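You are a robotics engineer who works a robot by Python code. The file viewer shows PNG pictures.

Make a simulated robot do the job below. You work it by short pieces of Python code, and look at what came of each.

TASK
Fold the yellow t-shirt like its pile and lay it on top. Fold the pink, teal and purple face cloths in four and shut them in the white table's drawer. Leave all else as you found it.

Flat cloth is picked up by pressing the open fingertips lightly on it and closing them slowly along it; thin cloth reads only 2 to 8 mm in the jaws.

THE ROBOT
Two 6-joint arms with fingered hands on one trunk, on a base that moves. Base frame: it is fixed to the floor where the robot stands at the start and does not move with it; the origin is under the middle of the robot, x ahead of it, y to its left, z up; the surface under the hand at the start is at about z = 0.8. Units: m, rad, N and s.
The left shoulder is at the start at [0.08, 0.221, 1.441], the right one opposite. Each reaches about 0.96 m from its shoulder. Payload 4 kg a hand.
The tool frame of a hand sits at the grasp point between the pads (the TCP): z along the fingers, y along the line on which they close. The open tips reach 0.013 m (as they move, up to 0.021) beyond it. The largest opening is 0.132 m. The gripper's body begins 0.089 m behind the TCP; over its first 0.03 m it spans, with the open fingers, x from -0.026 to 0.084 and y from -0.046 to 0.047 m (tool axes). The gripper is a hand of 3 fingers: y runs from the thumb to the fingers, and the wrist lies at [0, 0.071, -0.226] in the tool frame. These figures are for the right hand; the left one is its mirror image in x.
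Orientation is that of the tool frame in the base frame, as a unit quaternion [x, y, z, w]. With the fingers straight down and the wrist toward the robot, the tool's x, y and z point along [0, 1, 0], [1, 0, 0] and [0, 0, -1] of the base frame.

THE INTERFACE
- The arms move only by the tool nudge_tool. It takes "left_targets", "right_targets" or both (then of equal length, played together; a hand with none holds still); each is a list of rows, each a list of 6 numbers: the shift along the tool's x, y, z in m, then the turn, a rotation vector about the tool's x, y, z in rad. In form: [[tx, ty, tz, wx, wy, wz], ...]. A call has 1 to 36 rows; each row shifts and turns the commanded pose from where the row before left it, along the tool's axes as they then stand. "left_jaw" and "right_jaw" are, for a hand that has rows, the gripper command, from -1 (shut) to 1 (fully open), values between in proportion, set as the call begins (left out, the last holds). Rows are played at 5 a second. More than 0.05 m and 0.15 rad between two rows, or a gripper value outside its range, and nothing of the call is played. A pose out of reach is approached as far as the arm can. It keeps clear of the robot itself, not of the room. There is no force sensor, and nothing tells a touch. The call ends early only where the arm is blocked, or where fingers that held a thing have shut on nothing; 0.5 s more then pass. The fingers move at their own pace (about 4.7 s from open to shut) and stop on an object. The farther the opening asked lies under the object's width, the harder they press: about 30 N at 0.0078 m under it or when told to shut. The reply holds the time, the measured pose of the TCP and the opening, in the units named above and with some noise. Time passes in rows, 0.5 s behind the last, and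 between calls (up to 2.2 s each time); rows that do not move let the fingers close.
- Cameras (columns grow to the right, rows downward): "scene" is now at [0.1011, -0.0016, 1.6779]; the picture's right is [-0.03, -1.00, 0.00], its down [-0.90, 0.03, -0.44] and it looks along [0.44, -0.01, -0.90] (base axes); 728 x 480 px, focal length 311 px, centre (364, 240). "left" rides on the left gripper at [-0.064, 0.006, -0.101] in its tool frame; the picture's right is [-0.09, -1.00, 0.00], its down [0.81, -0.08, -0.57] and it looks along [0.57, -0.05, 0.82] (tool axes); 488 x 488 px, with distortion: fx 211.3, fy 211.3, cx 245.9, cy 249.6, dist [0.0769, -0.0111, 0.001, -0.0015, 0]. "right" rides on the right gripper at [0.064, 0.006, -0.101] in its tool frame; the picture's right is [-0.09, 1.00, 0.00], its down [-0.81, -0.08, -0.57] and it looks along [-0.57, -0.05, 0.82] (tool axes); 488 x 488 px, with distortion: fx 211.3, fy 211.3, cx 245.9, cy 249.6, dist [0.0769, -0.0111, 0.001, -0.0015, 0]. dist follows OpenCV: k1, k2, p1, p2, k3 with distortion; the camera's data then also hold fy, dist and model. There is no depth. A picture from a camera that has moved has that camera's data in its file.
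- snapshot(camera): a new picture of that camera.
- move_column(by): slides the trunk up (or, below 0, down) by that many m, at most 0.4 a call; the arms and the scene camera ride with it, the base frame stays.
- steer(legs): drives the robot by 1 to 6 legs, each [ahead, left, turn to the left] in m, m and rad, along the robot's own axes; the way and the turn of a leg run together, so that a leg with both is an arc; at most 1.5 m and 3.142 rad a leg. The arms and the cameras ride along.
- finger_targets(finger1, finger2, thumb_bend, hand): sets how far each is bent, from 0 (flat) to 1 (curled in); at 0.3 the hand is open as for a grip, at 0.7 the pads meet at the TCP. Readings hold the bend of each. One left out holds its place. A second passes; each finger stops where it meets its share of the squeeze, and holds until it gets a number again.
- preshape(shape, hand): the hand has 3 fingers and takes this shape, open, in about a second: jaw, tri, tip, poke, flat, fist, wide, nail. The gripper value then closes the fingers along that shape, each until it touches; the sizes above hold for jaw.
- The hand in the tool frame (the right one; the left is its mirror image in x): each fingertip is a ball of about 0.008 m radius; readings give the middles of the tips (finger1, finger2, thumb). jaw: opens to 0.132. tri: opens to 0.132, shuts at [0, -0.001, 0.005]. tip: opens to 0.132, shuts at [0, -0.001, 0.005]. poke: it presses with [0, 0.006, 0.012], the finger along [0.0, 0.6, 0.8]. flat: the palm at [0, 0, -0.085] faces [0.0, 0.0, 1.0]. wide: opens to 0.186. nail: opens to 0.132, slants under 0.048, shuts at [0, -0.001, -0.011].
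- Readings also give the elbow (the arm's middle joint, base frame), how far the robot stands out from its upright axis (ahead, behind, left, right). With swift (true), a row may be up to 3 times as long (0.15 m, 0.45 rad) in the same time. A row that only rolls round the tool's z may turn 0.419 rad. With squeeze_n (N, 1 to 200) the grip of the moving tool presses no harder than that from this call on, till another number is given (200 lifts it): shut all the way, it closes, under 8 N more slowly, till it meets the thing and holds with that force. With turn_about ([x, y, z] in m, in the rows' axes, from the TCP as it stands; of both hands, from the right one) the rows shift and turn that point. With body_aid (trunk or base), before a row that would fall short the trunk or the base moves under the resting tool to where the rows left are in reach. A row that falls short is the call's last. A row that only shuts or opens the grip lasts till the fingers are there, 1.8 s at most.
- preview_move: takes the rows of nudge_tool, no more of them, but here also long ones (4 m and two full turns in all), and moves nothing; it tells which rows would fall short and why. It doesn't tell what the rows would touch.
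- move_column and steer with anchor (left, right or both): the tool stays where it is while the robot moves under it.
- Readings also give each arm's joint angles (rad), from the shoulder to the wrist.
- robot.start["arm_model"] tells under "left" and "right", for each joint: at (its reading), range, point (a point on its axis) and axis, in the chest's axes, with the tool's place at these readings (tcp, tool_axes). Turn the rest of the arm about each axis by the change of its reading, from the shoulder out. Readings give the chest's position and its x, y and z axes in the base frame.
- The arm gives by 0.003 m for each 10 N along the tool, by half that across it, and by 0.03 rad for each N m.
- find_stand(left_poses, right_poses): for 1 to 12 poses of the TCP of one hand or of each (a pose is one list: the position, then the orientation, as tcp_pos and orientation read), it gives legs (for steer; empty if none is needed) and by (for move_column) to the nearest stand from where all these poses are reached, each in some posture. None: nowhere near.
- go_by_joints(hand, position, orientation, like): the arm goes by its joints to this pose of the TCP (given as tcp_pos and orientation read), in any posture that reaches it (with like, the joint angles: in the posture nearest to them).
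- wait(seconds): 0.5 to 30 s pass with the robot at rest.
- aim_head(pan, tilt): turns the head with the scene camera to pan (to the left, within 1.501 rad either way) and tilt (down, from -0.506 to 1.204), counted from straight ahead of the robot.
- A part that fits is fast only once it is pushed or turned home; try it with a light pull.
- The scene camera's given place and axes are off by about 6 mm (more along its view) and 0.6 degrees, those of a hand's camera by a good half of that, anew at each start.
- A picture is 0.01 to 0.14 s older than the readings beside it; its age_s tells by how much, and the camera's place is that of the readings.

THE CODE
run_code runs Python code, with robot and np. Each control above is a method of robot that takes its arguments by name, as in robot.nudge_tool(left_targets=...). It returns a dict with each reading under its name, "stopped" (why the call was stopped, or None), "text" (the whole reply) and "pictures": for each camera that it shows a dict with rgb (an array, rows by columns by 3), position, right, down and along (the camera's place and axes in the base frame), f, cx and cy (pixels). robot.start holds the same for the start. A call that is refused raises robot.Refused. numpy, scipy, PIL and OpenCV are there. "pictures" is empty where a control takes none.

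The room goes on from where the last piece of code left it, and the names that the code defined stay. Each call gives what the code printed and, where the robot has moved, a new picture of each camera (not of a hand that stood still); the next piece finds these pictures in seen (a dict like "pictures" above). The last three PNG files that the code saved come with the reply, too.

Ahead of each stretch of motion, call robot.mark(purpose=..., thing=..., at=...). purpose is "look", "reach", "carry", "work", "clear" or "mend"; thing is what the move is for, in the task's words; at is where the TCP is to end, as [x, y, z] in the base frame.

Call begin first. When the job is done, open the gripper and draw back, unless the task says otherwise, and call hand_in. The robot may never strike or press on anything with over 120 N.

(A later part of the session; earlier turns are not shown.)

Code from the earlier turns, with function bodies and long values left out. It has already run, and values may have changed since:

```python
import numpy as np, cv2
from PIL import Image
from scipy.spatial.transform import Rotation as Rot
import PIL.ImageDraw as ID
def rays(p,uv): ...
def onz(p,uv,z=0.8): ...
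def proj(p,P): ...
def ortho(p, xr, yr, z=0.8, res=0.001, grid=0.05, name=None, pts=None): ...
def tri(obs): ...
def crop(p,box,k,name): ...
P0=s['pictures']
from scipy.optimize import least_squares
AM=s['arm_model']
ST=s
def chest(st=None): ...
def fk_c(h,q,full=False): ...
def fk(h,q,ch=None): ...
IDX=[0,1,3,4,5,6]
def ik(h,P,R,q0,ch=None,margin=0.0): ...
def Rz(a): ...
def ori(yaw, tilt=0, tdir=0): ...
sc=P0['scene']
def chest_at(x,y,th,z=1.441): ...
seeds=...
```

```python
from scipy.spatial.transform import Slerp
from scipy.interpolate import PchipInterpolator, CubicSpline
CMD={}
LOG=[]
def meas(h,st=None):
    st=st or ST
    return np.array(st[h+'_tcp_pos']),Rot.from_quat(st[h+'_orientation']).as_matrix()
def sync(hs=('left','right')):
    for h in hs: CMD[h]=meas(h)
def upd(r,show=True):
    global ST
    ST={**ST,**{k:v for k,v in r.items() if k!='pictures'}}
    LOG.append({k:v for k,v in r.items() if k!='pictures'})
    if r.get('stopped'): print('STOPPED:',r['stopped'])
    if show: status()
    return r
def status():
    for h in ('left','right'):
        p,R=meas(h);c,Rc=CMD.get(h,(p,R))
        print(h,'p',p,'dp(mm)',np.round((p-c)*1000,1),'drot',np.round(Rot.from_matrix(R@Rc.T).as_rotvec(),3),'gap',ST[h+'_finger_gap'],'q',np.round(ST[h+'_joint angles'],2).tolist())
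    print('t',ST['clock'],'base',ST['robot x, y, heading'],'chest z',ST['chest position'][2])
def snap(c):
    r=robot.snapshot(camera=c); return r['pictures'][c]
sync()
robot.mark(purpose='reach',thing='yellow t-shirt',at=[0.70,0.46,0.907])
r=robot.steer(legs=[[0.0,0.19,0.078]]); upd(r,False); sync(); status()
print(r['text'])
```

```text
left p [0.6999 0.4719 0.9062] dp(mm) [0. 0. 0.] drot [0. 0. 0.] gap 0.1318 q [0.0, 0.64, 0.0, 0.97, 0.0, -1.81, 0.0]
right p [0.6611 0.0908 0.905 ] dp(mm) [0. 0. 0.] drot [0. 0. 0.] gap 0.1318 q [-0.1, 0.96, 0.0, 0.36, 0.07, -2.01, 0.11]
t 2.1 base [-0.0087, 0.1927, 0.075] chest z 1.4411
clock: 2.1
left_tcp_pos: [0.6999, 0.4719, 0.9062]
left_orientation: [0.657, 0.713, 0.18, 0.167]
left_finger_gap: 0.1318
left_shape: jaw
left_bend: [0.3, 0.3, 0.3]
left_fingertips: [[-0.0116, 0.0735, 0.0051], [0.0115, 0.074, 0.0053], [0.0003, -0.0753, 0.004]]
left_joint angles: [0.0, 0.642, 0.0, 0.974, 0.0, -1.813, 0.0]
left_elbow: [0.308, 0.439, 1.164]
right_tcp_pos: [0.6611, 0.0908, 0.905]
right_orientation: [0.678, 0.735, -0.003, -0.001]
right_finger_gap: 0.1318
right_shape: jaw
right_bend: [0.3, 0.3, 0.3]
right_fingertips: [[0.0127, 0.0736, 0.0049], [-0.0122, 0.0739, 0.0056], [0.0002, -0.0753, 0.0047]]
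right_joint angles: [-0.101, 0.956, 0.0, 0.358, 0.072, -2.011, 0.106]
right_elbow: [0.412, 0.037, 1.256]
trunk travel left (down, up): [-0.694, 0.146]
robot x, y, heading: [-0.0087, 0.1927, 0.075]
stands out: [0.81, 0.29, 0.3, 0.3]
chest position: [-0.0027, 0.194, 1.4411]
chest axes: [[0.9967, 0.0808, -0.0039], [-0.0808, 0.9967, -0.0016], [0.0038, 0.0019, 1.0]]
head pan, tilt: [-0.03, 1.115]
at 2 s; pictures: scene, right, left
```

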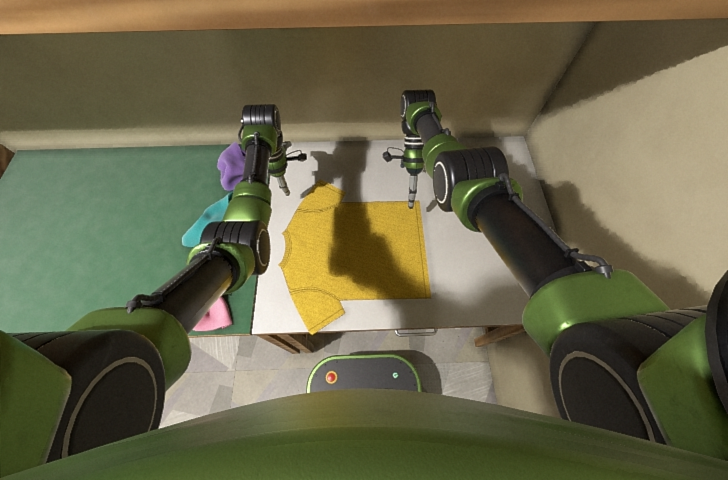

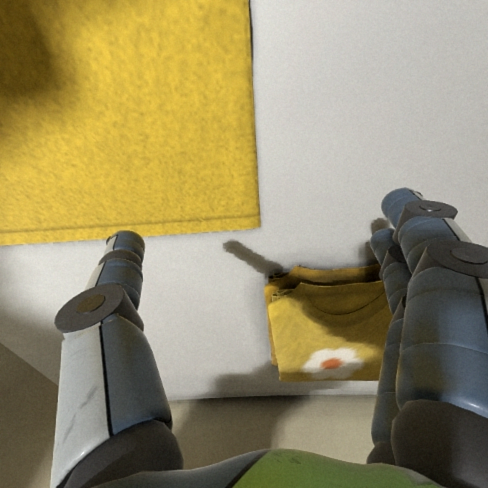

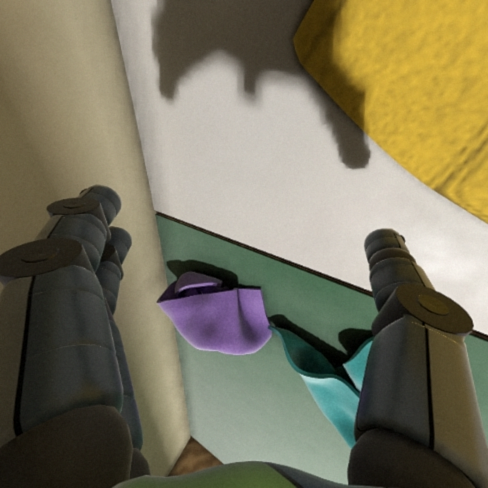

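```python
P1=dict(seen)
sc1=P1['scene']
print({k:v for k,v in sc1.items() if k!='rgb'})
ortho(sc1,(0.15,0.85),(-0.1,0.6),name='o1.png',res=0.0006);
crop(P1['right'],(220,200,420,400),5,'c1.png')
crop(sc1,(260,170,450,345),6,'c2.png')
# cabinet lower front edge
for p,uv in ((sc,(619,3)),(sc,(0,47)),(sc,(300,26)),(sc1,(0,34)),(sc1,(364,26)),(sc1,(727,18))):
    print(uv,onz(p,[uv],1.40),onz(p,[uv],1.35))
```

```text
{'position': array([0.0927, 0.2002, 1.6779]), 'right': array([ 0.0508, -0.9987,  0.0017]), 'down': array([-0.8984, -0.0464, -0.4366]), 'along': array([ 0.4362,  0.0207, -0.8996]), 'f': 311.4, 'cx': 364.0, 'cy': 240.0, 'age_s': 0.021}
(619, 3) [[ 0.6382 -0.4194  1.4   ]] [[ 0.7349 -0.4946  1.35  ]]
(0, 47) [[0.5555 0.5009 1.4   ]] [[0.6372 0.5914 1.35  ]]
(300, 26) [[0.5926 0.0787 1.4   ]] [[0.6811 0.0932 1.35  ]]
(0, 34) [[0.5331 0.7529 1.4   ]] [[0.6124 0.8524 1.35  ]]
(364, 26) [[0.581  0.2246 1.4   ]] [[0.6689 0.229  1.35  ]]
(727, 18) [[ 0.631  -0.3261  1.4   ]] [[ 0.7279 -0.4208  1.35  ]]
at 2 s; pictures: o1.png, c1.png, c2.png
```

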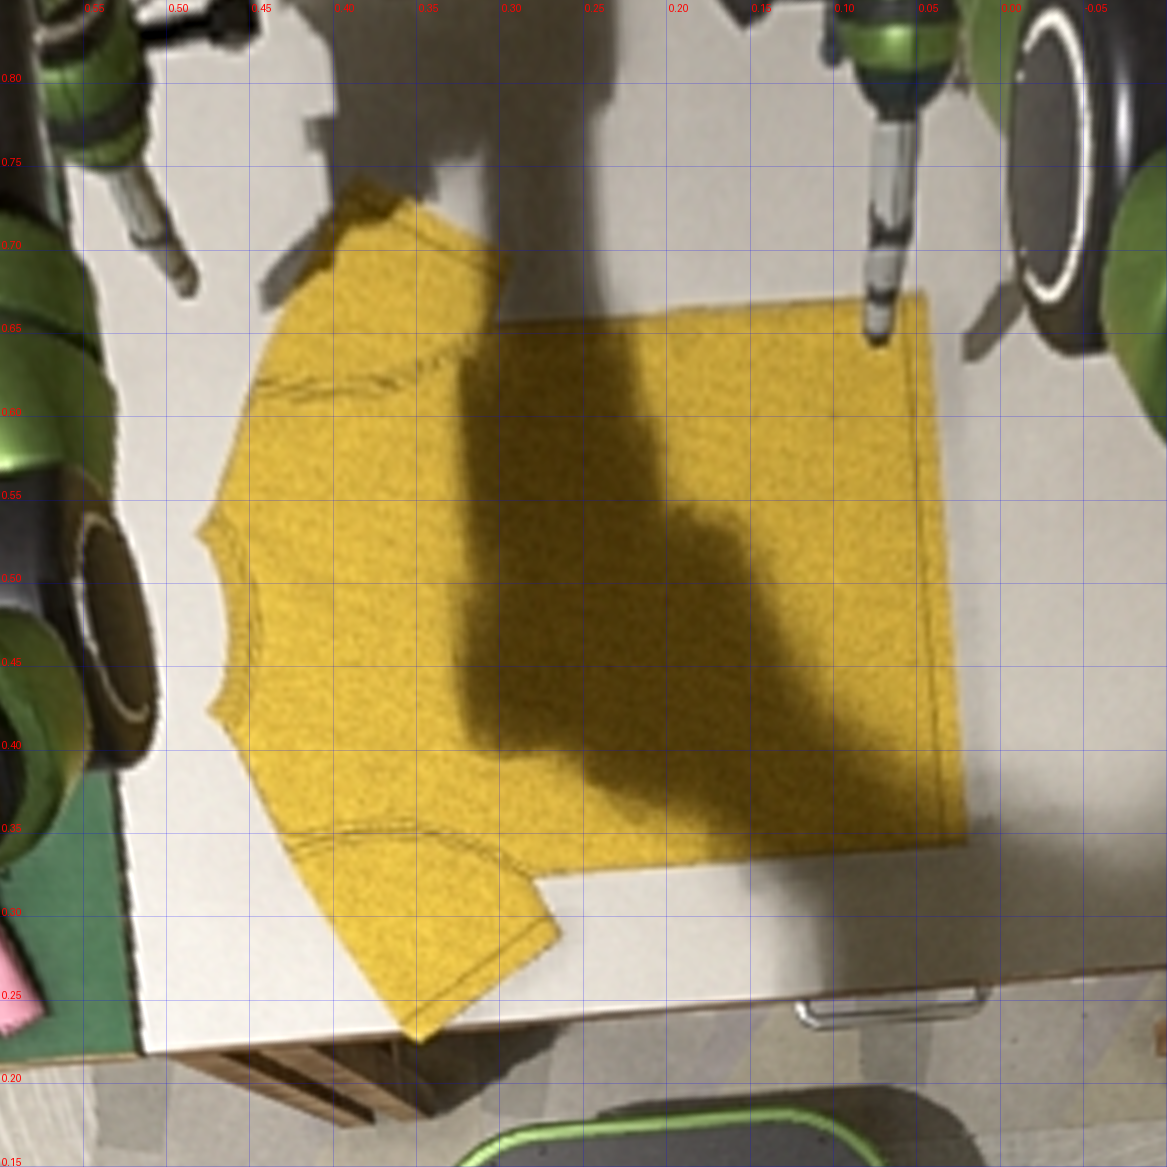

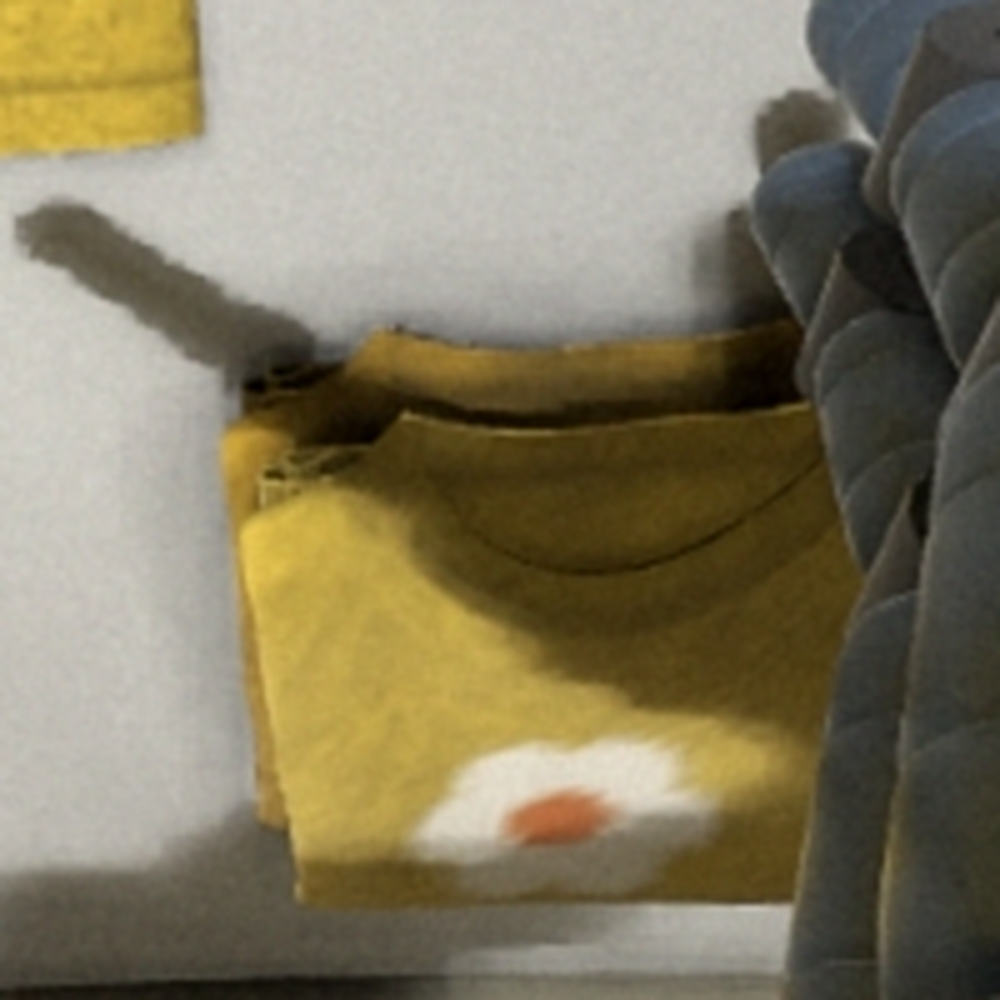

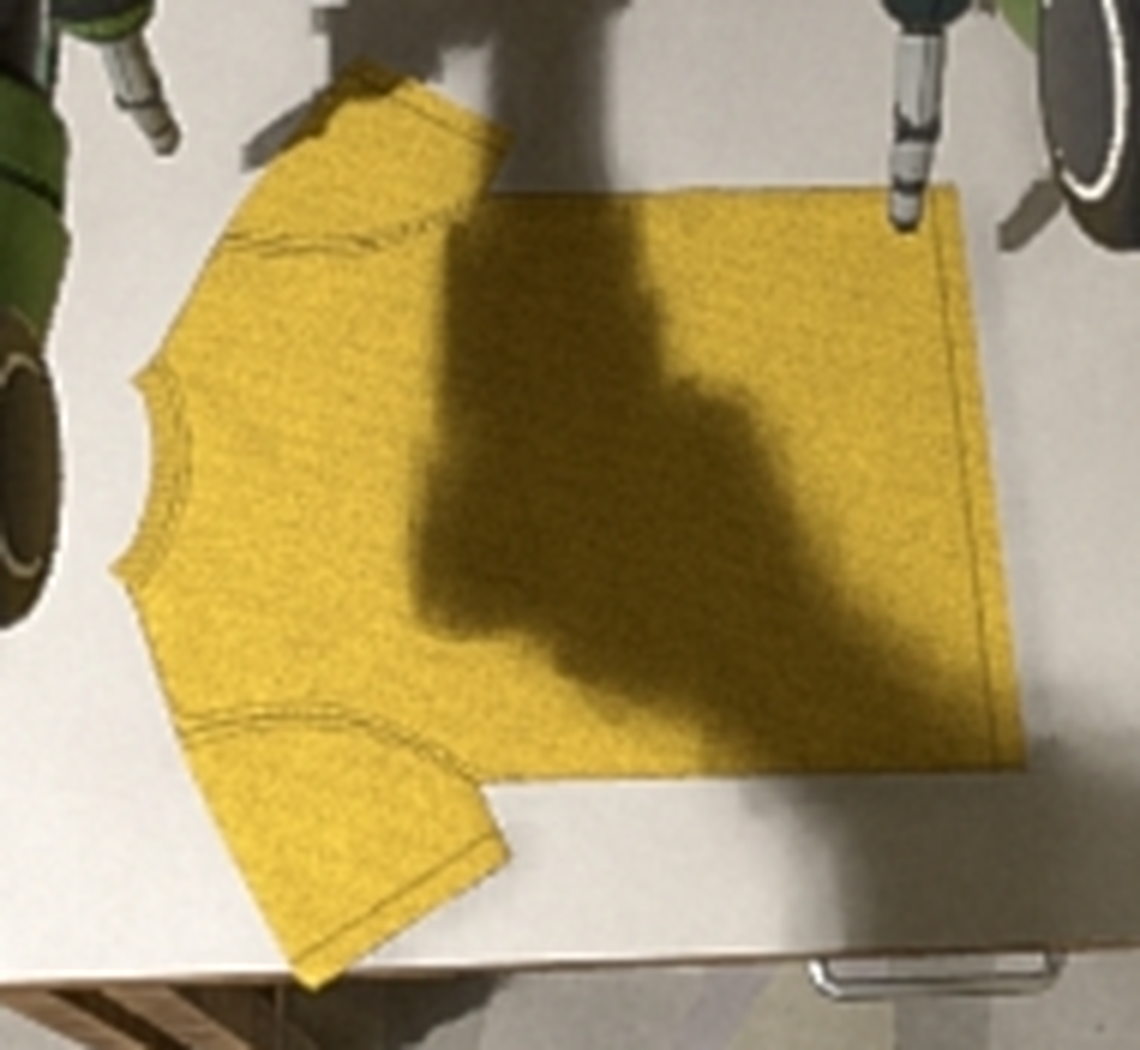

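```python
def smooth(n):
    t=np.arange(1,n+1)/n
    # trapezoid-like easing
    a=min(0.25,3.0/n) if n>3 else 0.5
    v=1/(1-a)
    return np.where(t<a,v*t*t/(2*a),np.where(t>1-a,1-v*(1-t)**2/(2*a),v*(t-a/2)))
def steps(h,poses):
    p,R=CMD[h];rows=[]
    for P,Q in poses:
        rows.append(np.r_[R.T@(P-p),Rot.from_matrix(R.T@Q).as_rotvec()]);p,R=P,Q
    return np.array(rows)
def curve(h,wps,n,start=None,ease=True):
    # wps: list of (pos,R); smooth path from the commanded pose through them in n rows
    pts=[start or CMD[h]]+[(np.array(p,float),R) for p,R in wps]
    d=[max(np.linalg.norm(b[0]-a[0]),Rot.from_matrix(a[1].T@b[1]).magnitude()*0.25,1e-5) for a,b in zip(pts[:-1],pts[1:])]
    T=np.r_[0,np.cumsum(d)]/np.sum(d);T[-1]=1
    t=np.clip(smooth(n) if ease else np.arange(1,n+1)/n,0,1)
    P=PchipInterpolator(T,np.array([p for p,_ in pts]))(t) if len(pts)>2 else pts[0][0]+t[:,None]*(pts[1][0]-pts[0][0])
    Q=Slerp(T,Rot.from_matrix(np.array([R for _,R in pts])))(t).as_matrix()
    return list(zip(P,Q))
def jcurve(h,goal,n,seed,lift=0.0,q0=None,start=None):
    q0=np.array(ST[h+'_joint angles'] if q0 is None else q0,float);p0,Ra=start or CMD[h]
    q1,e=ik(h,np.array(goal[0]),goal[1],seed)
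    assert e<0.003,('ik',h,e,q1)
    a=fk(h,q0);b=fk(h,q1);out=[]
    ra=Rot.from_matrix(Ra@a[1].T).as_rotvec();rb=Rot.from_matrix(goal[1]@b[1].T).as_rotvec()
    for t in smooth(n):
        p,R,_=fk(h,q0+(q1-q0)*t)
        out.append((p+(1-t)*(p0-a[0])+t*(goal[0]-b[0])+[0,0,lift*np.sin(np.pi*t)],Rot.from_rotvec((1-t)*ra+t*rb).as_matrix()@R))
    return out
def check(h,poses,every=3,q0=None,ch=None,show=True):
    q=np.array(ST[h+'_joint angles'] if q0 is None else q0,float);worst=0;dq=0;mg=9
    rg=np.array(AM[h]['range'])[IDX]
    for i,(P,R) in enumerate(poses):
        qn,e=ik(h,P,R,q,ch);dq=max(dq,np.abs(qn-q).max());q=qn;worst=max(worst,e)
        mg=min(mg,np.minimum(q[IDX]-rg[:,0],rg[:,1]-q[IDX]).min())
        if show and (i%every==0 or i==len(poses)-1): print('  ',h,i,np.round(P,3),f'e{e*1000:.0f}',np.round(q,2),'wrist',np.round(fk(h,q,ch)[2][5],2))
    print(h,f'worst {worst*1000:.1f} mm, max dq {dq:.2f}, joint margin {mg:.2f}')
    return q
def jawv(g): return float(np.clip(-1+2*g/0.132,-1,1))
def play(L=None,R=None,lj=None,rj=None,preview=False,show=True,**kw):
    n=max(len(L or []),len(R or []));a={}
    if L: L=list(L)+[L[-1]]*(n-len(L))
    if R: R=list(R)+[R[-1]]*(n-len(R))
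    for h,ps in (('left',L),('right',R)):
        if ps:
            r=steps(h,ps);mx=np.linalg.norm(r[:,:3],axis=1).max();mr=np.linalg.norm(r[:,3:],axis=1).max()
            k=3 if kw.get('swift') else 1
            assert preview or (mx<=0.05*k and mr<=0.15*k),(h,mx,mr)
            a[h+'_targets']=r.tolist()
    if preview:
        r=robot.preview_move(**a);print(r['text'][:900]);return r
    if L and lj is not None:a['left_jaw']=jawv(lj)
    if R and rj is not None:a['right_jaw']=jawv(rj)
    r=robot.nudge_tool(**a,**kw)
    if L:CMD['left']=L[-1]
    if R:CMD['right']=R[-1]
    upd(r,show)
    if r.get('stopped'): print(r['text'][:700])
    return r
SA=0.0726;SO=np.array([0.5085,0.0315])
def sh(s_,w,z): return np.r_[SO+s_*np.array([-np.sin(SA),np.cos(SA)])+w*np.array([np.cos(SA),np.sin(SA)]),z]
def shinv(p):
    d=np.array(p)[:2]-SO;return np.round([d@[-np.sin(SA),np.cos(SA)],d@[np.cos(SA),np.sin(SA)]],3)
for q in ((0.741,0.382),(0.696,0.292),(0.225,0.348),(0.288,0.263),(0.337,0.426),(0.617,0.446)): print(q,shinv(q))
print('hem corner by right cam',onz(P1['right'],[(260.5,226.5)],0.802),tri([(sc1,(419.5,201)),(P1['right'],(260.5,226.5))]))
for cz in (1.441,1.38):
    ch=(np.r_[ST['chest position'][:2],cz],chest()[1])
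    for h,P in (('right',sh(0.025,0.135,0.82)),('right',sh(0.025,0.04,0.83)),('right',sh(0.025,-0.135,0.82)),('left',sh(0.325,0.215,0.82)),('left',sh(0.325,-0.04,0.83)),('left',sh(0.325,-0.21,0.82))):
        for yaw in (2.8,3.0,3.2):
            q,e=ik(h,P,ori(yaw),[0,0.5,0,1,-0.4,-0.8,-2.5],ch);print(cz,h,P,yaw,f'{e*1000:.0f}',np.round(q,2))
```

```text
(0.741, 0.382) [0.333 0.257]
(0.696, 0.292) [0.246 0.206]
(0.225, 0.348) [ 0.336 -0.26 ]
(0.288, 0.263) [ 0.247 -0.203]
(0.337, 0.426) [ 0.406 -0.142]
(0.617, 0.446) [0.406 0.138]
hem corner by right cam [[0.677  0.0423 0.802 ]] (array([0.6765, 0.0406, 0.7958]), [array([ 0.4, -0.3]), array([-0.7, -1.3])])
1.441 right [0.6413 0.0662 0.82  ] 2.8 0 [-0.14  0.33  0.    1.19 -0.43 -0.96 -2.43]
1.441 right [0.6413 0.0662 0.82  ] 3.0 0 [-0.12  0.31  0.    1.22 -0.28 -0.88 -2.7 ]
1.441 right [0.6413 0.0662 0.82  ] 3.2 0 [-0.09  0.3   0.    1.24 -0.1  -0.85 -2.99]
1.441 right [0.5466 0.0593 0.83  ] 2.8 0 [-0.18  0.06  0.    1.58 -0.42 -1.08 -2.45]
1.441 right [0.5466 0.0593 0.83  ] 3.0 0 [-0.15  0.04  0.    1.6  -0.28 -1.   -2.7 ]
1.441 right [0.5466 0.0593 0.83  ] 3.2 0 [-0.11  0.03  0.    1.61 -0.11 -0.95 -2.98]
1.441 right [0.372  0.0466 0.82  ] 2.8 0 [-0.32 -0.39  0.    1.97 -0.51 -1.08 -2.27]
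1.441 right [0.372  0.0466 0.82  ] 3.0 0 [-0.27 -0.41  0.    1.99 -0.38 -0.97 -2.53]
1.441 right [0.372  0.0466 0.82  ] 3.2 0 [-0.21 -0.43  0.    2.   -0.19 -0.89 -2.84]
1.441 left [0.6994 0.3712 0.82  ] 2.8 67 [-0.23  0.94  0.    0.03 -0.28 -0.27 -3.  ]
1.441 left [0.6994 0.3712 0.82  ] 3.0 34 [-0.2   0.68  0.    0.6  -0.15 -0.59 -3.  ]
1.441 left [0.6994 0.3712 0.82  ] 3.2 0 [-0.17  0.64  0.    0.7  -0.16 -0.65 -2.9 ]
1.441 left [0.445  0.3527 0.83  ] 2.8 59 [-0.4  -0.17  0.    1.8  -0.17 -0.92 -3.  ]
1.441 left [0.445  0.3527 0.83  ] 3.0 15 [-0.3  -0.15  0.    1.8  -0.11 -0.95 -3.  ]
1.441 left [0.445  0.3527 0.83  ] 3.2 0 [-0.3  -0.14  0.    1.8  -0.21 -0.99 -2.81]
1.441 left [0.2755 0.3404 0.82  ] 2.8 11 [-0.5  -0.58  0.    2.08 -0.11 -0.8  -3.  ]
1.441 left [0.2755 0.3404 0.82  ] 3.0 0 [-0.51 -0.58  0.    2.08 -0.25 -0.84 -2.76]
1.441 left [0.2755 0.3404 0.82  ] 3.2 0 [-0.58 -0.56  0.    2.07 -0.44 -0.94 -2.43]
1.38 right [0.6413 0.0662 0.82  ] 2.8 0 [-0.14  0.32  0.    1.39 -0.39 -1.12 -2.51]
1.38 right [0.6413 0.0662 0.82  ] 3.0 0 [-0.12  0.3   0.    1.41 -0.25 -1.06 -2.75]
1.38 right [0.6413 0.0662 0.82  ] 3.2 2 [-0.09  0.29  0.    1.43 -0.09 -1.03 -3.  ]
1.38 right [0.5466 0.0593 0.83  ] 2.8 0 [-0.18  0.07  0.    1.75 -0.39 -1.24 -2.52]
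1.38 right [0.5466 0.0593 0.83  ] 3.0 0 [-0.15  0.05  0.    1.77 -0.25 -1.17 -2.75]
1.38 right [0.5466 0.0593 0.83  ] 3.2 0 [-0.11  0.04  0.    1.78 -0.1  -1.13 -3.  ]
1.38 right [0.372  0.0466 0.82  ] 2.8 0 [-0.32 -0.39  0.    2.15 -0.48 -1.24 -2.36]
1.38 right [0.372  0.0466 0.82  ] 3.0 0 [-0.27 -0.42  0.    2.17 -0.34 -1.14 -2.6 ]
1.38 right [0.372  0.0466 0.82  ] 3.2 0 [-0.21 -0.43  0.    2.18 -0.17 -1.07 -2.88]
1.38 left [0.6994 0.3712 0.82  ] 2.8 92 [-0.26  0.61  0.    0.88 -0.2  -0.78 -3.  ]
1.38 left [0.6994 0.3712 0.82  ] 3.0 42 [-0.21  0.58  0.    0.96 -0.14 -0.85 -3.  ]
1.38 left [0.6994 0.3712 0.82  ] 3.2 0 [-0.17  0.57  0.    0.99 -0.13 -0.88 -2.95]
1.38 left [0.445  0.3527 0.83  ] 2.8 64 [-0.4  -0.17  0.    1.97 -0.16 -1.09 -3.  ]
1.38 left [0.445  0.3527 0.83  ] 3.0 19 [-0.31 -0.14  0.    1.97 -0.11 -1.13 -3.  ]
1.38 left [0.445  0.3527 0.83  ] 3.2 0 [-0.3  -0.13  0.    1.97 -0.19 -1.16 -2.85]
1.38 left [0.2755 0.3404 0.82  ] 2.8 13 [-0.52 -0.6   0.    2.27 -0.11 -0.97 -3.  ]
1.38 left [0.2755 0.3404 0.82  ] 3.0 0 [-0.51 -0.59  0.    2.27 -0.22 -1.01 -2.81]
1.38 left [0.2755 0.3404 0.82  ] 3.2 0 [-0.58 -0.57  0.    2.26 -0.39 -1.1  -2.51]
at 2 s; pictures: none, as the robot has not moved
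```

```python
SEED={'left':[0,0.5,0,1,0.4,-0.8,2.5],'right':[0,0.5,0,1,-0.4,-0.8,-2.5]}
gl=(sh(0.3265,0.212,0.86),ori(2.8));gr=(sh(0.024,0.134,0.86),ori(3.0))
L=jcurve('left',gl,28,SEED['left'],lift=0.0);R=jcurve('right',gr,28,SEED['right'],lift=0.0)
check('left',L);check('right',R)
print(np.abs(np.linalg.norm(steps('left',L)[:,3:],axis=1)).max(),np.linalg.norm(steps('right',R)[:,3:],axis=1).max())
play(L,R,preview=True);
```

```text
left 0 [0.701 0.473 0.906] e0 [-0.    0.66  0.    0.93  0.   -1.79  0.02] wrist [0.65 0.47 1.14]
   left 3 [0.713 0.484 0.905] e0 [-0.01  0.65  0.    0.93  0.03 -1.7   0.27] wrist [0.65 0.46 1.13]
   left 6 [0.72  0.495 0.905] e0 [-0.03  0.64  0.    0.93  0.06 -1.59  0.6 ] wrist [0.65 0.45 1.13]
   left 9 [0.72  0.5   0.902] e0 [-0.04  0.64  0.    0.93  0.09 -1.47  0.93] wrist [0.65 0.44 1.12]
   left 12 [0.713 0.497 0.896] e0 [-0.05  0.63  0.    0.92  0.12 -1.36  1.26] wrist [0.64 0.43 1.11]
   left 15 [0.704 0.485 0.887] e0 [-0.07  0.62  0.    0.92  0.15 -1.24  1.58] wrist [0.64 0.43 1.11]
   left 18 [0.695 0.463 0.876] e0 [-0.08  0.61  0.    0.92  0.18 -1.13  1.91] wrist [0.64 0.42 1.1 ]
   left 21 [0.691 0.432 0.866] e0 [-0.1   0.6   0.    0.92  0.21 -1.01  2.24] wrist [0.64 0.41 1.09]
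   left 24 [0.693 0.393 0.86 ] e0 [-0.11  0.59  0.    0.91  0.24 -0.9   2.57] wrist [0.63 0.4  1.09]
   left 27 [0.696 0.373 0.86 ] e0 [-0.12  0.58  0.    0.91  0.26 -0.84  2.73] wrist [0.63 0.4  1.09]
left worst 0.0 mm, max dq 0.11, joint margin 0.22
   right 0 [0.662 0.092 0.904] e3 [-0.1   1.02  0.    0.21  0.07 -1.92  0.08] wrist [0.73 0.1  1.13]
   right 3 [0.678 0.113 0.889] e0 [-0.1   0.97  0.    0.3   0.04 -1.83 -0.18] wrist [0.72 0.1  1.12]
   right 6 [0.689 0.137 0.878] e0 [-0.1   0.84  0.    0.51 -0.   -1.76 -0.52] wrist [0.71 0.1  1.11]
   right 9 [0.688 0.153 0.872] e0 [-0.11  0.75  0.    0.66 -0.04 -1.65 -0.86] wrist [0.69 0.09 1.1 ]
   right 12 [0.678 0.16  0.868] e0 [-0.11  0.67  0.    0.79 -0.08 -1.54 -1.2 ] wrist [0.68 0.09 1.09]
   right 15 [0.664 0.155 0.862] e0 [-0.11  0.58  0.    0.92 -0.12 -1.42 -1.54] wrist [0.66 0.09 1.09]
   right 18 [0.65  0.14  0.856] e0 [-0.11  0.5   0.    1.05 -0.16 -1.3  -1.88] wrist [0.63 0.09 1.09]
   right 21 [0.64  0.115 0.852] e0 [-0.11  0.42  0.    1.17 -0.2  -1.18 -2.23] wrist [0.61 0.08 1.08]
   right 24 [0.638 0.083 0.855] e0 [-0.12  0.34  0.    1.3  -0.24 -1.06 -2.57] wrist [0.58 0.08 1.08]
   right 27 [0.64  0.065 0.86 ] e0 [-0.12  0.3   0.    1.36 -0.25 -1.   -2.74] wrist [0.57 0.08 1.09]
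right worst 2.5 mm, max dq 0.15, joint margin 0.08
0.1177720722151409 0.13003049608780462
every row is in reach
left fingertips at the last pose, as now bent (base frame): [[0.629, 0.407, 0.856], [0.621, 0.385, 0.856], [0.766, 0.346, 0.857]]
right fingertips at the last pose, as now bent (base frame): [[0.562, 0.062, 0.857], [0.566, 0.086, 0.857], [0.711, 0.053, 0.858]]
at 2 s; pictures: scene
```

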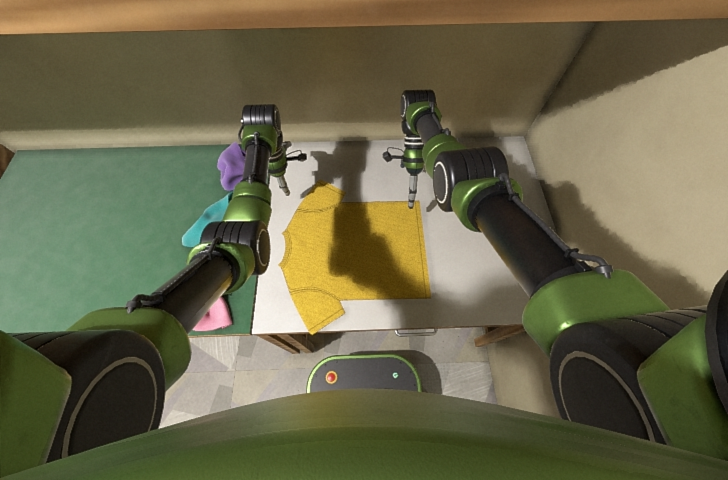

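```python
L=jcurve('left',gl,26,SEED['left'],lift=0.01);R=jcurve('right',gr,26,SEED['right'],lift=0.02)
robot.mark(purpose='reach',thing='yellow t-shirt',at=gr[0].tolist())
r=play(L,R,lj=0.036,rj=0.036)
print(ST['left_fingertips'],ST['right_fingertips'],ST['left_bend'])
```

```text
left p [0.6954 0.3719 0.8614] dp(mm) [-0.9 -0.6  1.4] drot [ 0.     0.    -0.001] gap 0.0364 q [-0.12, 0.56, 0.0, 0.96, 0.26, -0.86, 2.74]
right p [0.6369 0.0642 0.8617] dp(mm) [-3.5 -1.   1.7] drot [ 0.003 -0.    -0.001] gap 0.036 q [-0.12, 0.28, 0.0, 1.4, -0.25, -1.02, -2.74]
t 8.7 base [-0.0087, 0.1925, 0.075] chest z 1.4411
[[-0.0125, 0.0259, 0.0044], [0.0123, 0.0259, 0.0058], [-0.0004, -0.0268, 0.0041]] [[0.0115, 0.0253, 0.0054], [-0.0114, 0.0256, 0.0049], [0.0001, -0.0271, 0.004]] [0.59, 0.59, 0.59]
at 9 s; pictures: scene, right, left
```

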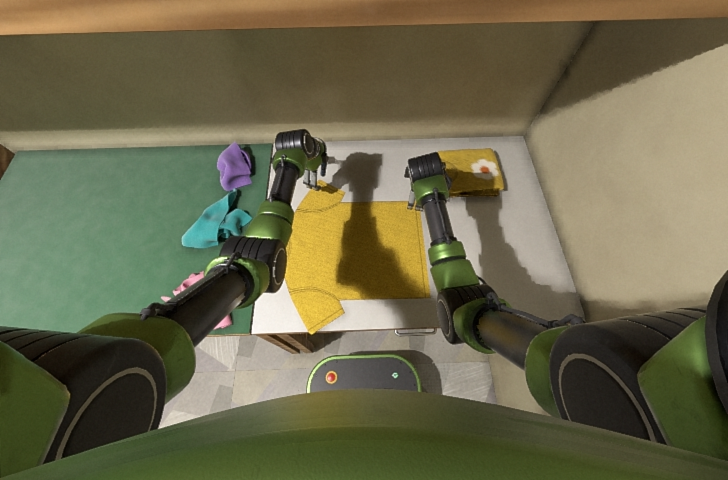

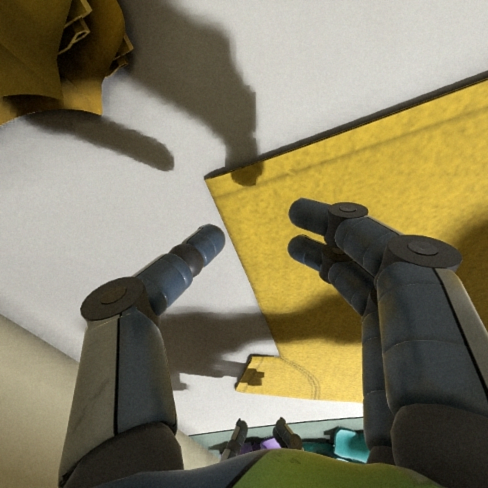

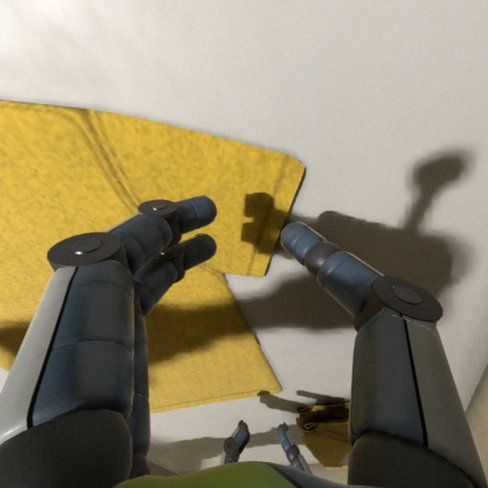

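```python
sync()
P2=dict(seen)
print(tri([(P2['right'],(205,178)),(P1['right'],(260.5,226.5)),(P2['left'],(283,390))]))
print(tri([(P2['left'],(304.5,167)),(P0['left'],(267,300)),(P2['right'],(235,390))]))
print(tri([(P2['left'],(264,276)),(P0['left'],(325,263)),(P2['right'],(251,356))]))
def tips(h,st=None):
    st=st or ST;p,R=meas(h,st);return p+np.array(st[h+'_fingertips'])@R.T
for h in ('left','right'):
    print(h,tips(h),proj(P2[h],tips(h)))
ortho(P2['right'],(0.56,0.74),(0.0,0.16),z=0.802,res=0.0003,grid=0.02,name='o1.png',pts=tips('right'));
ortho(P2['left'],(0.60,0.78),(0.27,0.45),z=0.802,res=0.0003,grid=0.02,name='o2.png',pts=tips('left'));
```

```text
(array([0.6722, 0.0411, 0.8012]), [array([-10.8,   2.7]), array([-4.4,  0.6]), array([-2.3, -1.5])])
(array([0.7386, 0.3844, 0.799 ]), [array([-7.7,  2.1]), array([-1.2,  2.8]), array([-3.4, -1.8])])
(array([0.6882, 0.2884, 0.8015]), [array([-6.1,  1.2]), array([-2.8,  0.5]), array([-3. , -1.1])])
left [[0.6752 0.3924 0.857 ]
 [0.6669 0.369  0.8556]
 [0.7208 0.3633 0.8573]] [[198.3272 213.2219]
 [200.176  249.0906]
 [289.308  240.1338]]
right [[0.6102 0.0564 0.8563]
 [0.6132 0.0791 0.8568]
 [0.6637 0.0603 0.8577]] [[291.2755 213.8215]
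 [290.6691 248.4354]
 [201.1907 240.0135]]
at 9 s; pictures: o1.png, o2.png
```

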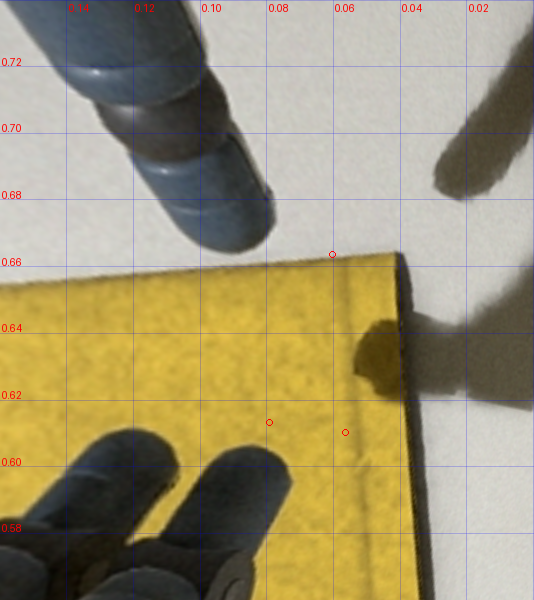

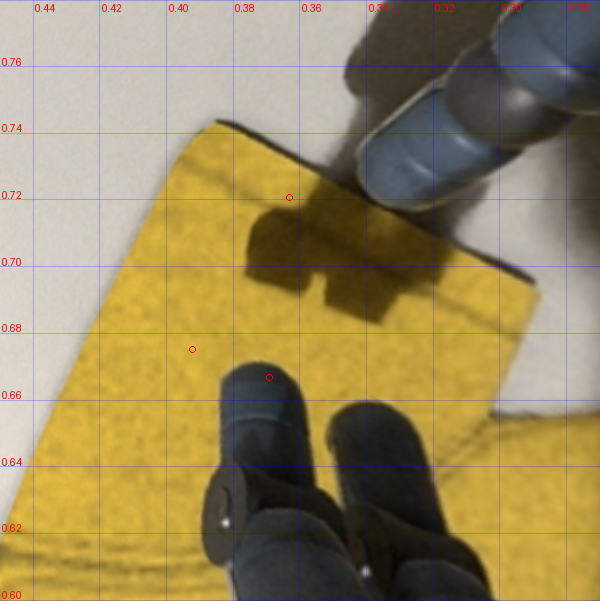

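```python
def montage(items,name,half=16,k=7,cols=6):
    W=(2*half)*k;rows=(len(items)+cols-1)//cols
    im=Image.new('RGB',(cols*(W+4),rows*(W+4)),'white');dr=ID.Draw(im)
    for i,(lab,p,uv) in enumerate(items):
        u,v=uv
        M=np.array([[k,0,W/2-k*u],[0,k,W/2-k*v]],float)
        t=cv2.warpAffine(np.ascontiguousarray(p['rgb']),M,(W,W),flags=cv2.INTER_CUBIC)
        t=(255*(t/255.)**0.7).astype(np.uint8)
        x0,y0=(i%cols)*(W+4),(i//cols)*(W+4)
        im.paste(Image.fromarray(t),(x0,y0))
        c=W/2
        for a,b in (((c-14,c),(c-4,c)),((c+4,c),(c+14,c)),((c,c-14),(c,c-4)),((c,c+4),(c,c+14))):
            dr.line([(x0+a[0],y0+a[1]),(x0+b[0],y0+b[1])],fill=(255,0,0))
        dr.text((x0+2,y0+2),f'{lab} {u:.1f},{v:.1f}',fill=(255,0,255))
    im.save(name)
PP={0:P0,1:P1,2:P2}
OBS=[('H',0,'scene',(346,201)),('H',1,'scene',(419.5,201)),('H',1,'right',(260.5,226.5)),('H',2,'right',(205,178)),('H',2,'left',(283,390)),
('S1',0,'left',(267,300)),('S1',2,'left',(304.5,167)),('S1',2,'right',(235,390)),('S1',1,'scene',(320,179.5)),
('S2',0,'left',(325,263)),('S2',2,'left',(264,276)),('S2',2,'right',(251,356)),('S2',2,'scene',(345.5,192)),
('A',0,'left',(360,287)),('A',2,'left',(225,273)),('A',2,'right',(280,356)),
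('T',0,'scene',(199.5,152)),('T',0,'left',(187,332)),('T',1,'left',(156,212)),('T',2,'scene',(273,144)),
('Pc',0,'scene',(427.7,184.3)),('Pc',0,'right',(307,262)),('Pc',1,'right',(279.5,381)),('Pc',2,'scene',(503,188)),
('rf1',2,'right',(302,213)),('rf2',2,'right',(301,249)),('rt',2,'right',(210,239)),('lf1',2,'left',(202,210)),('lf2',2,'left',(203,247)),('lt',2,'left',(296,238))]
montage([(f'{n}{i}{c}',PP[i][c],uv) for n,i,c,uv in OBS],'m.png',half=18,k=7)
```

```text
at 9 s; pictures: m.png
```

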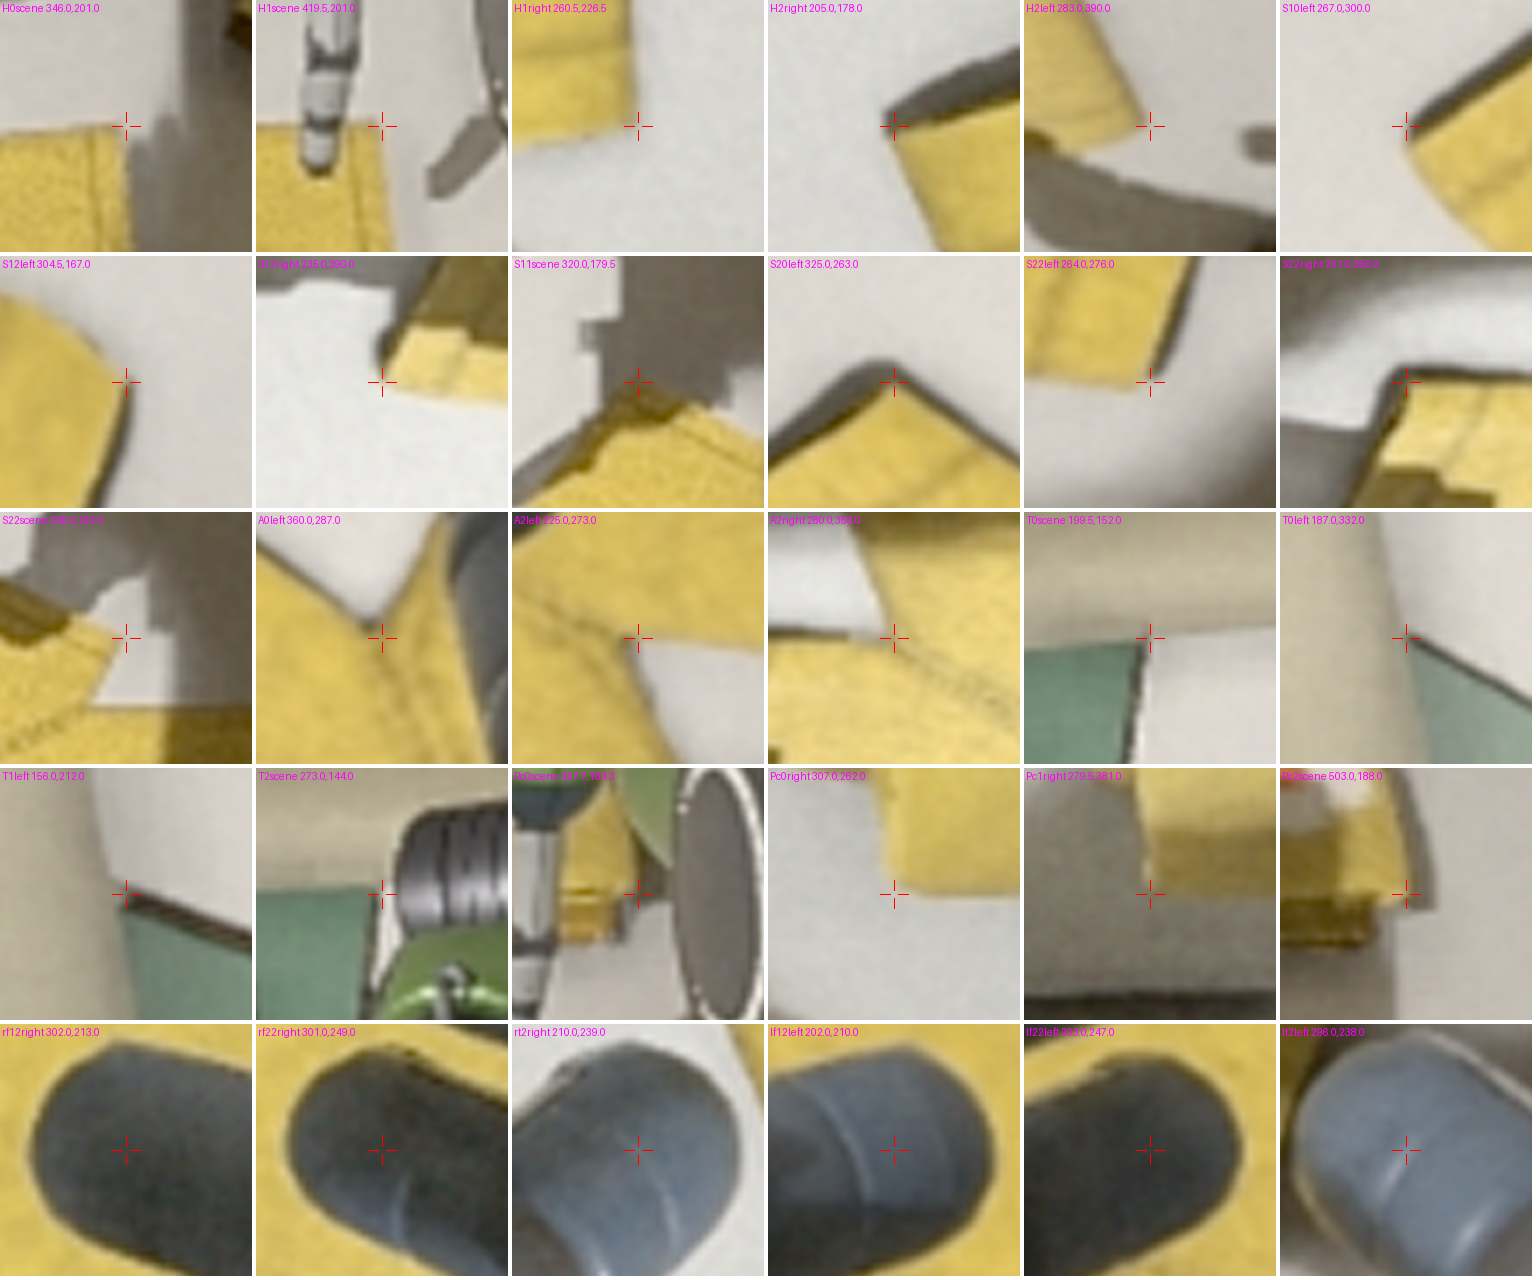

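```python
OBS=[('H',0,'scene',(345.5,200.8)),('H',1,'scene',(419,200.8)),('H',1,'right',(260,226.8)),('H',2,'right',(204.3,179.3)),('H',2,'left',(282.5,389.7)),
('S1',0,'left',(266.8,302.3)),('S1',2,'left',(304.5,166.5)),('S1',2,'right',(234.7,390.5)),('S1',1,'scene',(319.5,179)),
('S2',0,'left',(325,263.5)),('S2',2,'left',(263,277)),('S2',2,'right',(251.3,355.7)),('S2',2,'scene',(344.7,192)),
('A',0,'left',(358,286)),('A',2,'left',(223.3,273)),('A',2,'right',(280,356.5)),
('T',0,'scene',(198.7,152.2)),('T',0,'left',(187.3,332)),('T',1,'left',(155.3,212)),('T',2,'scene',(272.2,143)),
('Pc',0,'scene',(427.2,184.5)),('Pc',0,'right',(307,262)),('Pc',1,'right',(279.3,381.3)),('Pc',2,'scene',(503,189.5))]
tr,tl=tips('right'),tips('left')
FIX=[(tr[0],P2['right'],'right',(302.7,213)),(tr[1],P2['right'],'right',(300.5,248)),(tr[2],P2['right'],'right',(210.3,239)),
(tl[0],P2['left'],'left',(201.5,210.3)),(tl[1],P2['left'],'left',(202.7,247)),(tl[2],P2['left'],'left',(294.7,237))]
CAL={c:np.zeros(6) for c in ('scene','left','right')}
def cal(p,c,x=None):
    x=CAL[c] if x is None else x
    A=np.array([p['right'],p['down'],p['along']]).T
    U,_,Vt=np.linalg.svd(A);A=U@Vt
    B=A@Rot.from_rotvec(x[3:]).as_matrix()
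    return {**p,'position':np.array(p['position'])+A@x[:3],'right':B[:,0],'down':B[:,1],'along':B[:,2]}
def bundle(OBS,FIX,extra=None):
    names=sorted({o[0] for o in OBS});X0=[]
    for n in names: X0.append(tri([(PP[i][c],uv) for m,i,c,uv in OBS if m==n])[0])
    cams=['scene','left','right']
    def f(x):
        C={c:x[6*j:6*j+6] for j,c in enumerate(cams)};X=x[18:].reshape(-1,3);r=[]
        for n,i,c,uv in OBS: r+=list((proj(cal(PP[i][c],c,C[c]),X[names.index(n)])[0]-uv)/(0.5 if c=='scene' else 1.0))
        for P,p,c,uv in FIX: r+=list((proj(cal(p,c,C[c]),P)[0]-uv)/1.0)
        r+=list(C['scene']/[.005,.005,.008,.008,.008,.008])
        for c in cams[1:]: r+=list(C[c]/[.003,.003,.004,.006,.006,.006])
        return np.array(r)
    r=least_squares(f,np.r_[np.zeros(18),np.ravel(X0)],x_scale=0.01)
    for j,c in enumerate(cams): CAL[c]=r.x[6*j:6*j+6];print(c,CAL[c])
    for n,X in zip(names,r.x[18:].reshape(-1,3)): print(n,X)
    print(np.round(r.fun[:-18],1))
bundle(OBS,FIX)
def cs(pics): return {c:cal(p,c) for c,p in pics.items()}
Q2=cs(P2)
for n,uv in (('near hem',(430.8,297.3)),('near tip',(312.2,335)),('near inner',(344.8,312)),('neck far',(282,233)),('neck near',(278.7,265))):
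    q=onz(cal(P1['scene'],'scene'),[uv],0.802)[0];print(n,q,shinv(q))
```

```text
scene [ 0.0013  0.0009 -0.0056 -0.0014  0.0019 -0.0031]
left [-0.002   0.0012  0.0034 -0.0004 -0.0036  0.0026]
right [-0.005   0.0003  0.0014 -0.0008 -0.0057 -0.0005]
A [0.6529 0.3021 0.8012]
H [0.6701 0.041  0.802 ]
Pc [ 0.7075 -0.232   0.8356]
S1 [0.7403 0.3837 0.8017]
S2 [0.6898 0.2889 0.8031]
T [0.8963 0.5746 0.7996]
[-0.6  0.2 -0.   0.3  0.1  0.2 -0.2 -0.1 -0.2  0.  -0.3  0.6  0.2  0.1
 -0.1 -0.4 -0.1  0.5 -0.8 -0.6 -0.6 -0.2  0.4  0.8  0.7  0.7  0.6 -0.1
 -0.  -0.3 -0.7  0.5 -0.5 -0.5 -0.1 -0.2  0.4  0.2  0.8  0.1 -0.1 -1.
 -0.8  0.2  0.3 -0.6  0.1 -0.2 -0.2 -0.4  0.3 -0.2  0.3  0.3 -0.1 -0.4
  0.4  0.1  0.1  0.6]
near hem [0.3421 0.0148 0.802 ] [-0.005 -0.167]
near tip [0.219  0.3433 0.802 ] [ 0.332 -0.266]
near inner [0.2864 0.2593 0.802 ] [ 0.243 -0.205]
neck far [0.5253 0.478  0.802 ] [0.444 0.049]
neck near [0.4171 0.4698 0.802 ] [ 0.444 -0.059]
at 9 s; pictures: none, as the robot has not moved
```

```python
SA=0.078;SO=np.array([0.506,0.028])
print(shinv((0.7403,0.3837)),shinv((0.6898,0.2889)),shinv((0.6701,0.041)))
gl=(sh(0.324,0.218,0.812),ori(2.8));gr=(sh(0.024,0.131,0.812),ori(3.0))
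for g in (gl,gr): print([shinv(g[0]+g[1]@np.array(t)).tolist() for t in ST['right_fingertips']])
L=curve('left',[(gl[0]+[0,0,0.012],gl[1]),gl],7);R=curve('right',[(gr[0]+[0,0,0.012],gr[1]),gr],7)
robot.mark(purpose='reach',thing='yellow t-shirt',at=gr[0].tolist())
r=play(L,R)
print(ST['left_fingertips'],ST['right_fingertips'],ST['left_bend'],ST['right_bend'])
```

```text
[0.336 0.261] [0.246 0.204] [0.    0.165]
[[0.324, 0.19], [0.345, 0.199], [0.313, 0.243]]
[[0.018, 0.104], [0.041, 0.108], [0.018, 0.157]]
left p [0.6984 0.3675 0.8156] dp(mm) [ 0.3 -0.5  3.6] drot [ 0.001 -0.004 -0.001] gap 0.0364 q [-0.13, 0.64, 0.0, 0.68, 0.31, -0.66, 2.67]
right p [0.6344 0.0621 0.8151] dp(mm) [-0.3 -0.   3.1] drot [ 0.006 -0.    -0.001] gap 0.0367 q [-0.12, 0.29, 0.0, 1.25, -0.28, -0.88, -2.7]
t 10.4 base [-0.0087, 0.1925, 0.075] chest z 1.4414
[[-0.0125, 0.0259, 0.0044], [0.0123, 0.0259, 0.0058], [-0.0004, -0.0268, 0.0041]] [[0.0115, 0.0253, 0.0054], [-0.0114, 0.0256, 0.0049], [0.0001, -0.0271, 0.004]] [0.59, 0.59, 0.59] [0.59, 0.59, 0.59]
at 10 s; pictures: scene, right, left
```

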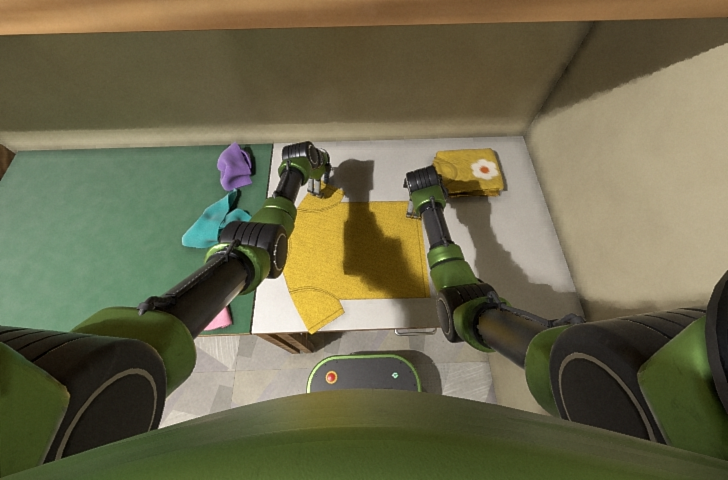

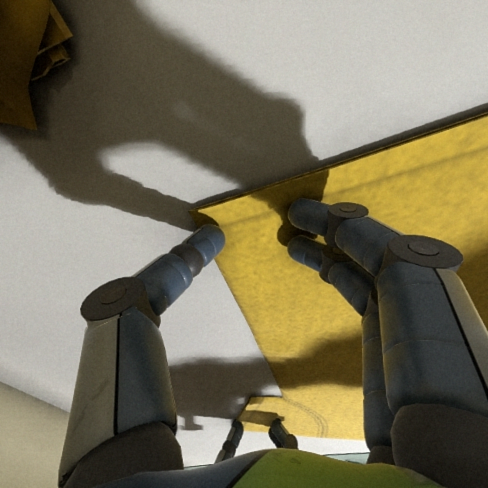

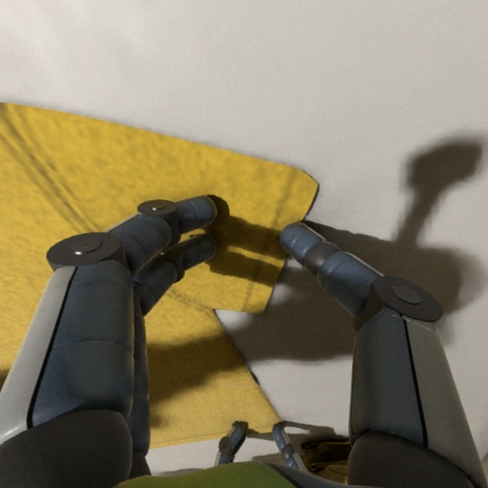

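```python
robot.mark(purpose='work',thing='yellow t-shirt',at=CMD['right'][0].tolist())
L=[(CMD['left'][0]+[0,0,0.0008],CMD['left'][1])];R=[(CMD['right'][0]+[0,0,0.0005],CMD['right'][1])]
r=play(L*8,R*8,lj=0,rj=0)
print(ST['left_fingertips'],ST['right_fingertips'],ST['left_bend'],ST['right_bend'])
def hands(pics=None,box=(124,110,364,350),k=3,name='h.png'):
    pics=pics or {c:snap(c) for c in ('left','right')}
    x0,y0,x1,y1=box
    ims=[cv2.resize(np.ascontiguousarray(pics[c]['rgb'][y0:y1,x0:x1]),None,fx=k,fy=k,interpolation=cv2.INTER_CUBIC) for c in ('left','right') if c in pics]
    Image.fromarray(np.hstack(ims)).save(name)
hands(r['pictures'] or None)
```

```text
left p [0.6991 0.3676 0.8157] dp(mm) [ 1.  -0.4  2.9] drot [ 0.001 -0.002 -0.001] gap 0.0 q [-0.13, 0.64, 0.0, 0.68, 0.31, -0.66, 2.67]
right p [0.6353 0.0625 0.8156] dp(mm) [0.6 0.4 3.1] drot [ 0.004 -0.005 -0.001] gap 0.0 q [-0.12, 0.29, 0.0, 1.25, -0.28, -0.88, -2.7]
t 14.3 base [-0.0087, 0.1925, 0.075] chest z 1.4412
[[-0.0122, 0.0041, 0.0054], [0.0122, 0.0039, 0.0052], [0.0, -0.0081, 0.0031]] [[0.0112, 0.0078, 0.0045], [-0.0119, 0.0063, 0.0049], [0.0001, -0.0058, 0.0035]] [0.72, 0.71, 0.71] [0.7, 0.71, 0.7]
at 14 s; pictures: scene, right, left, h.png
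```

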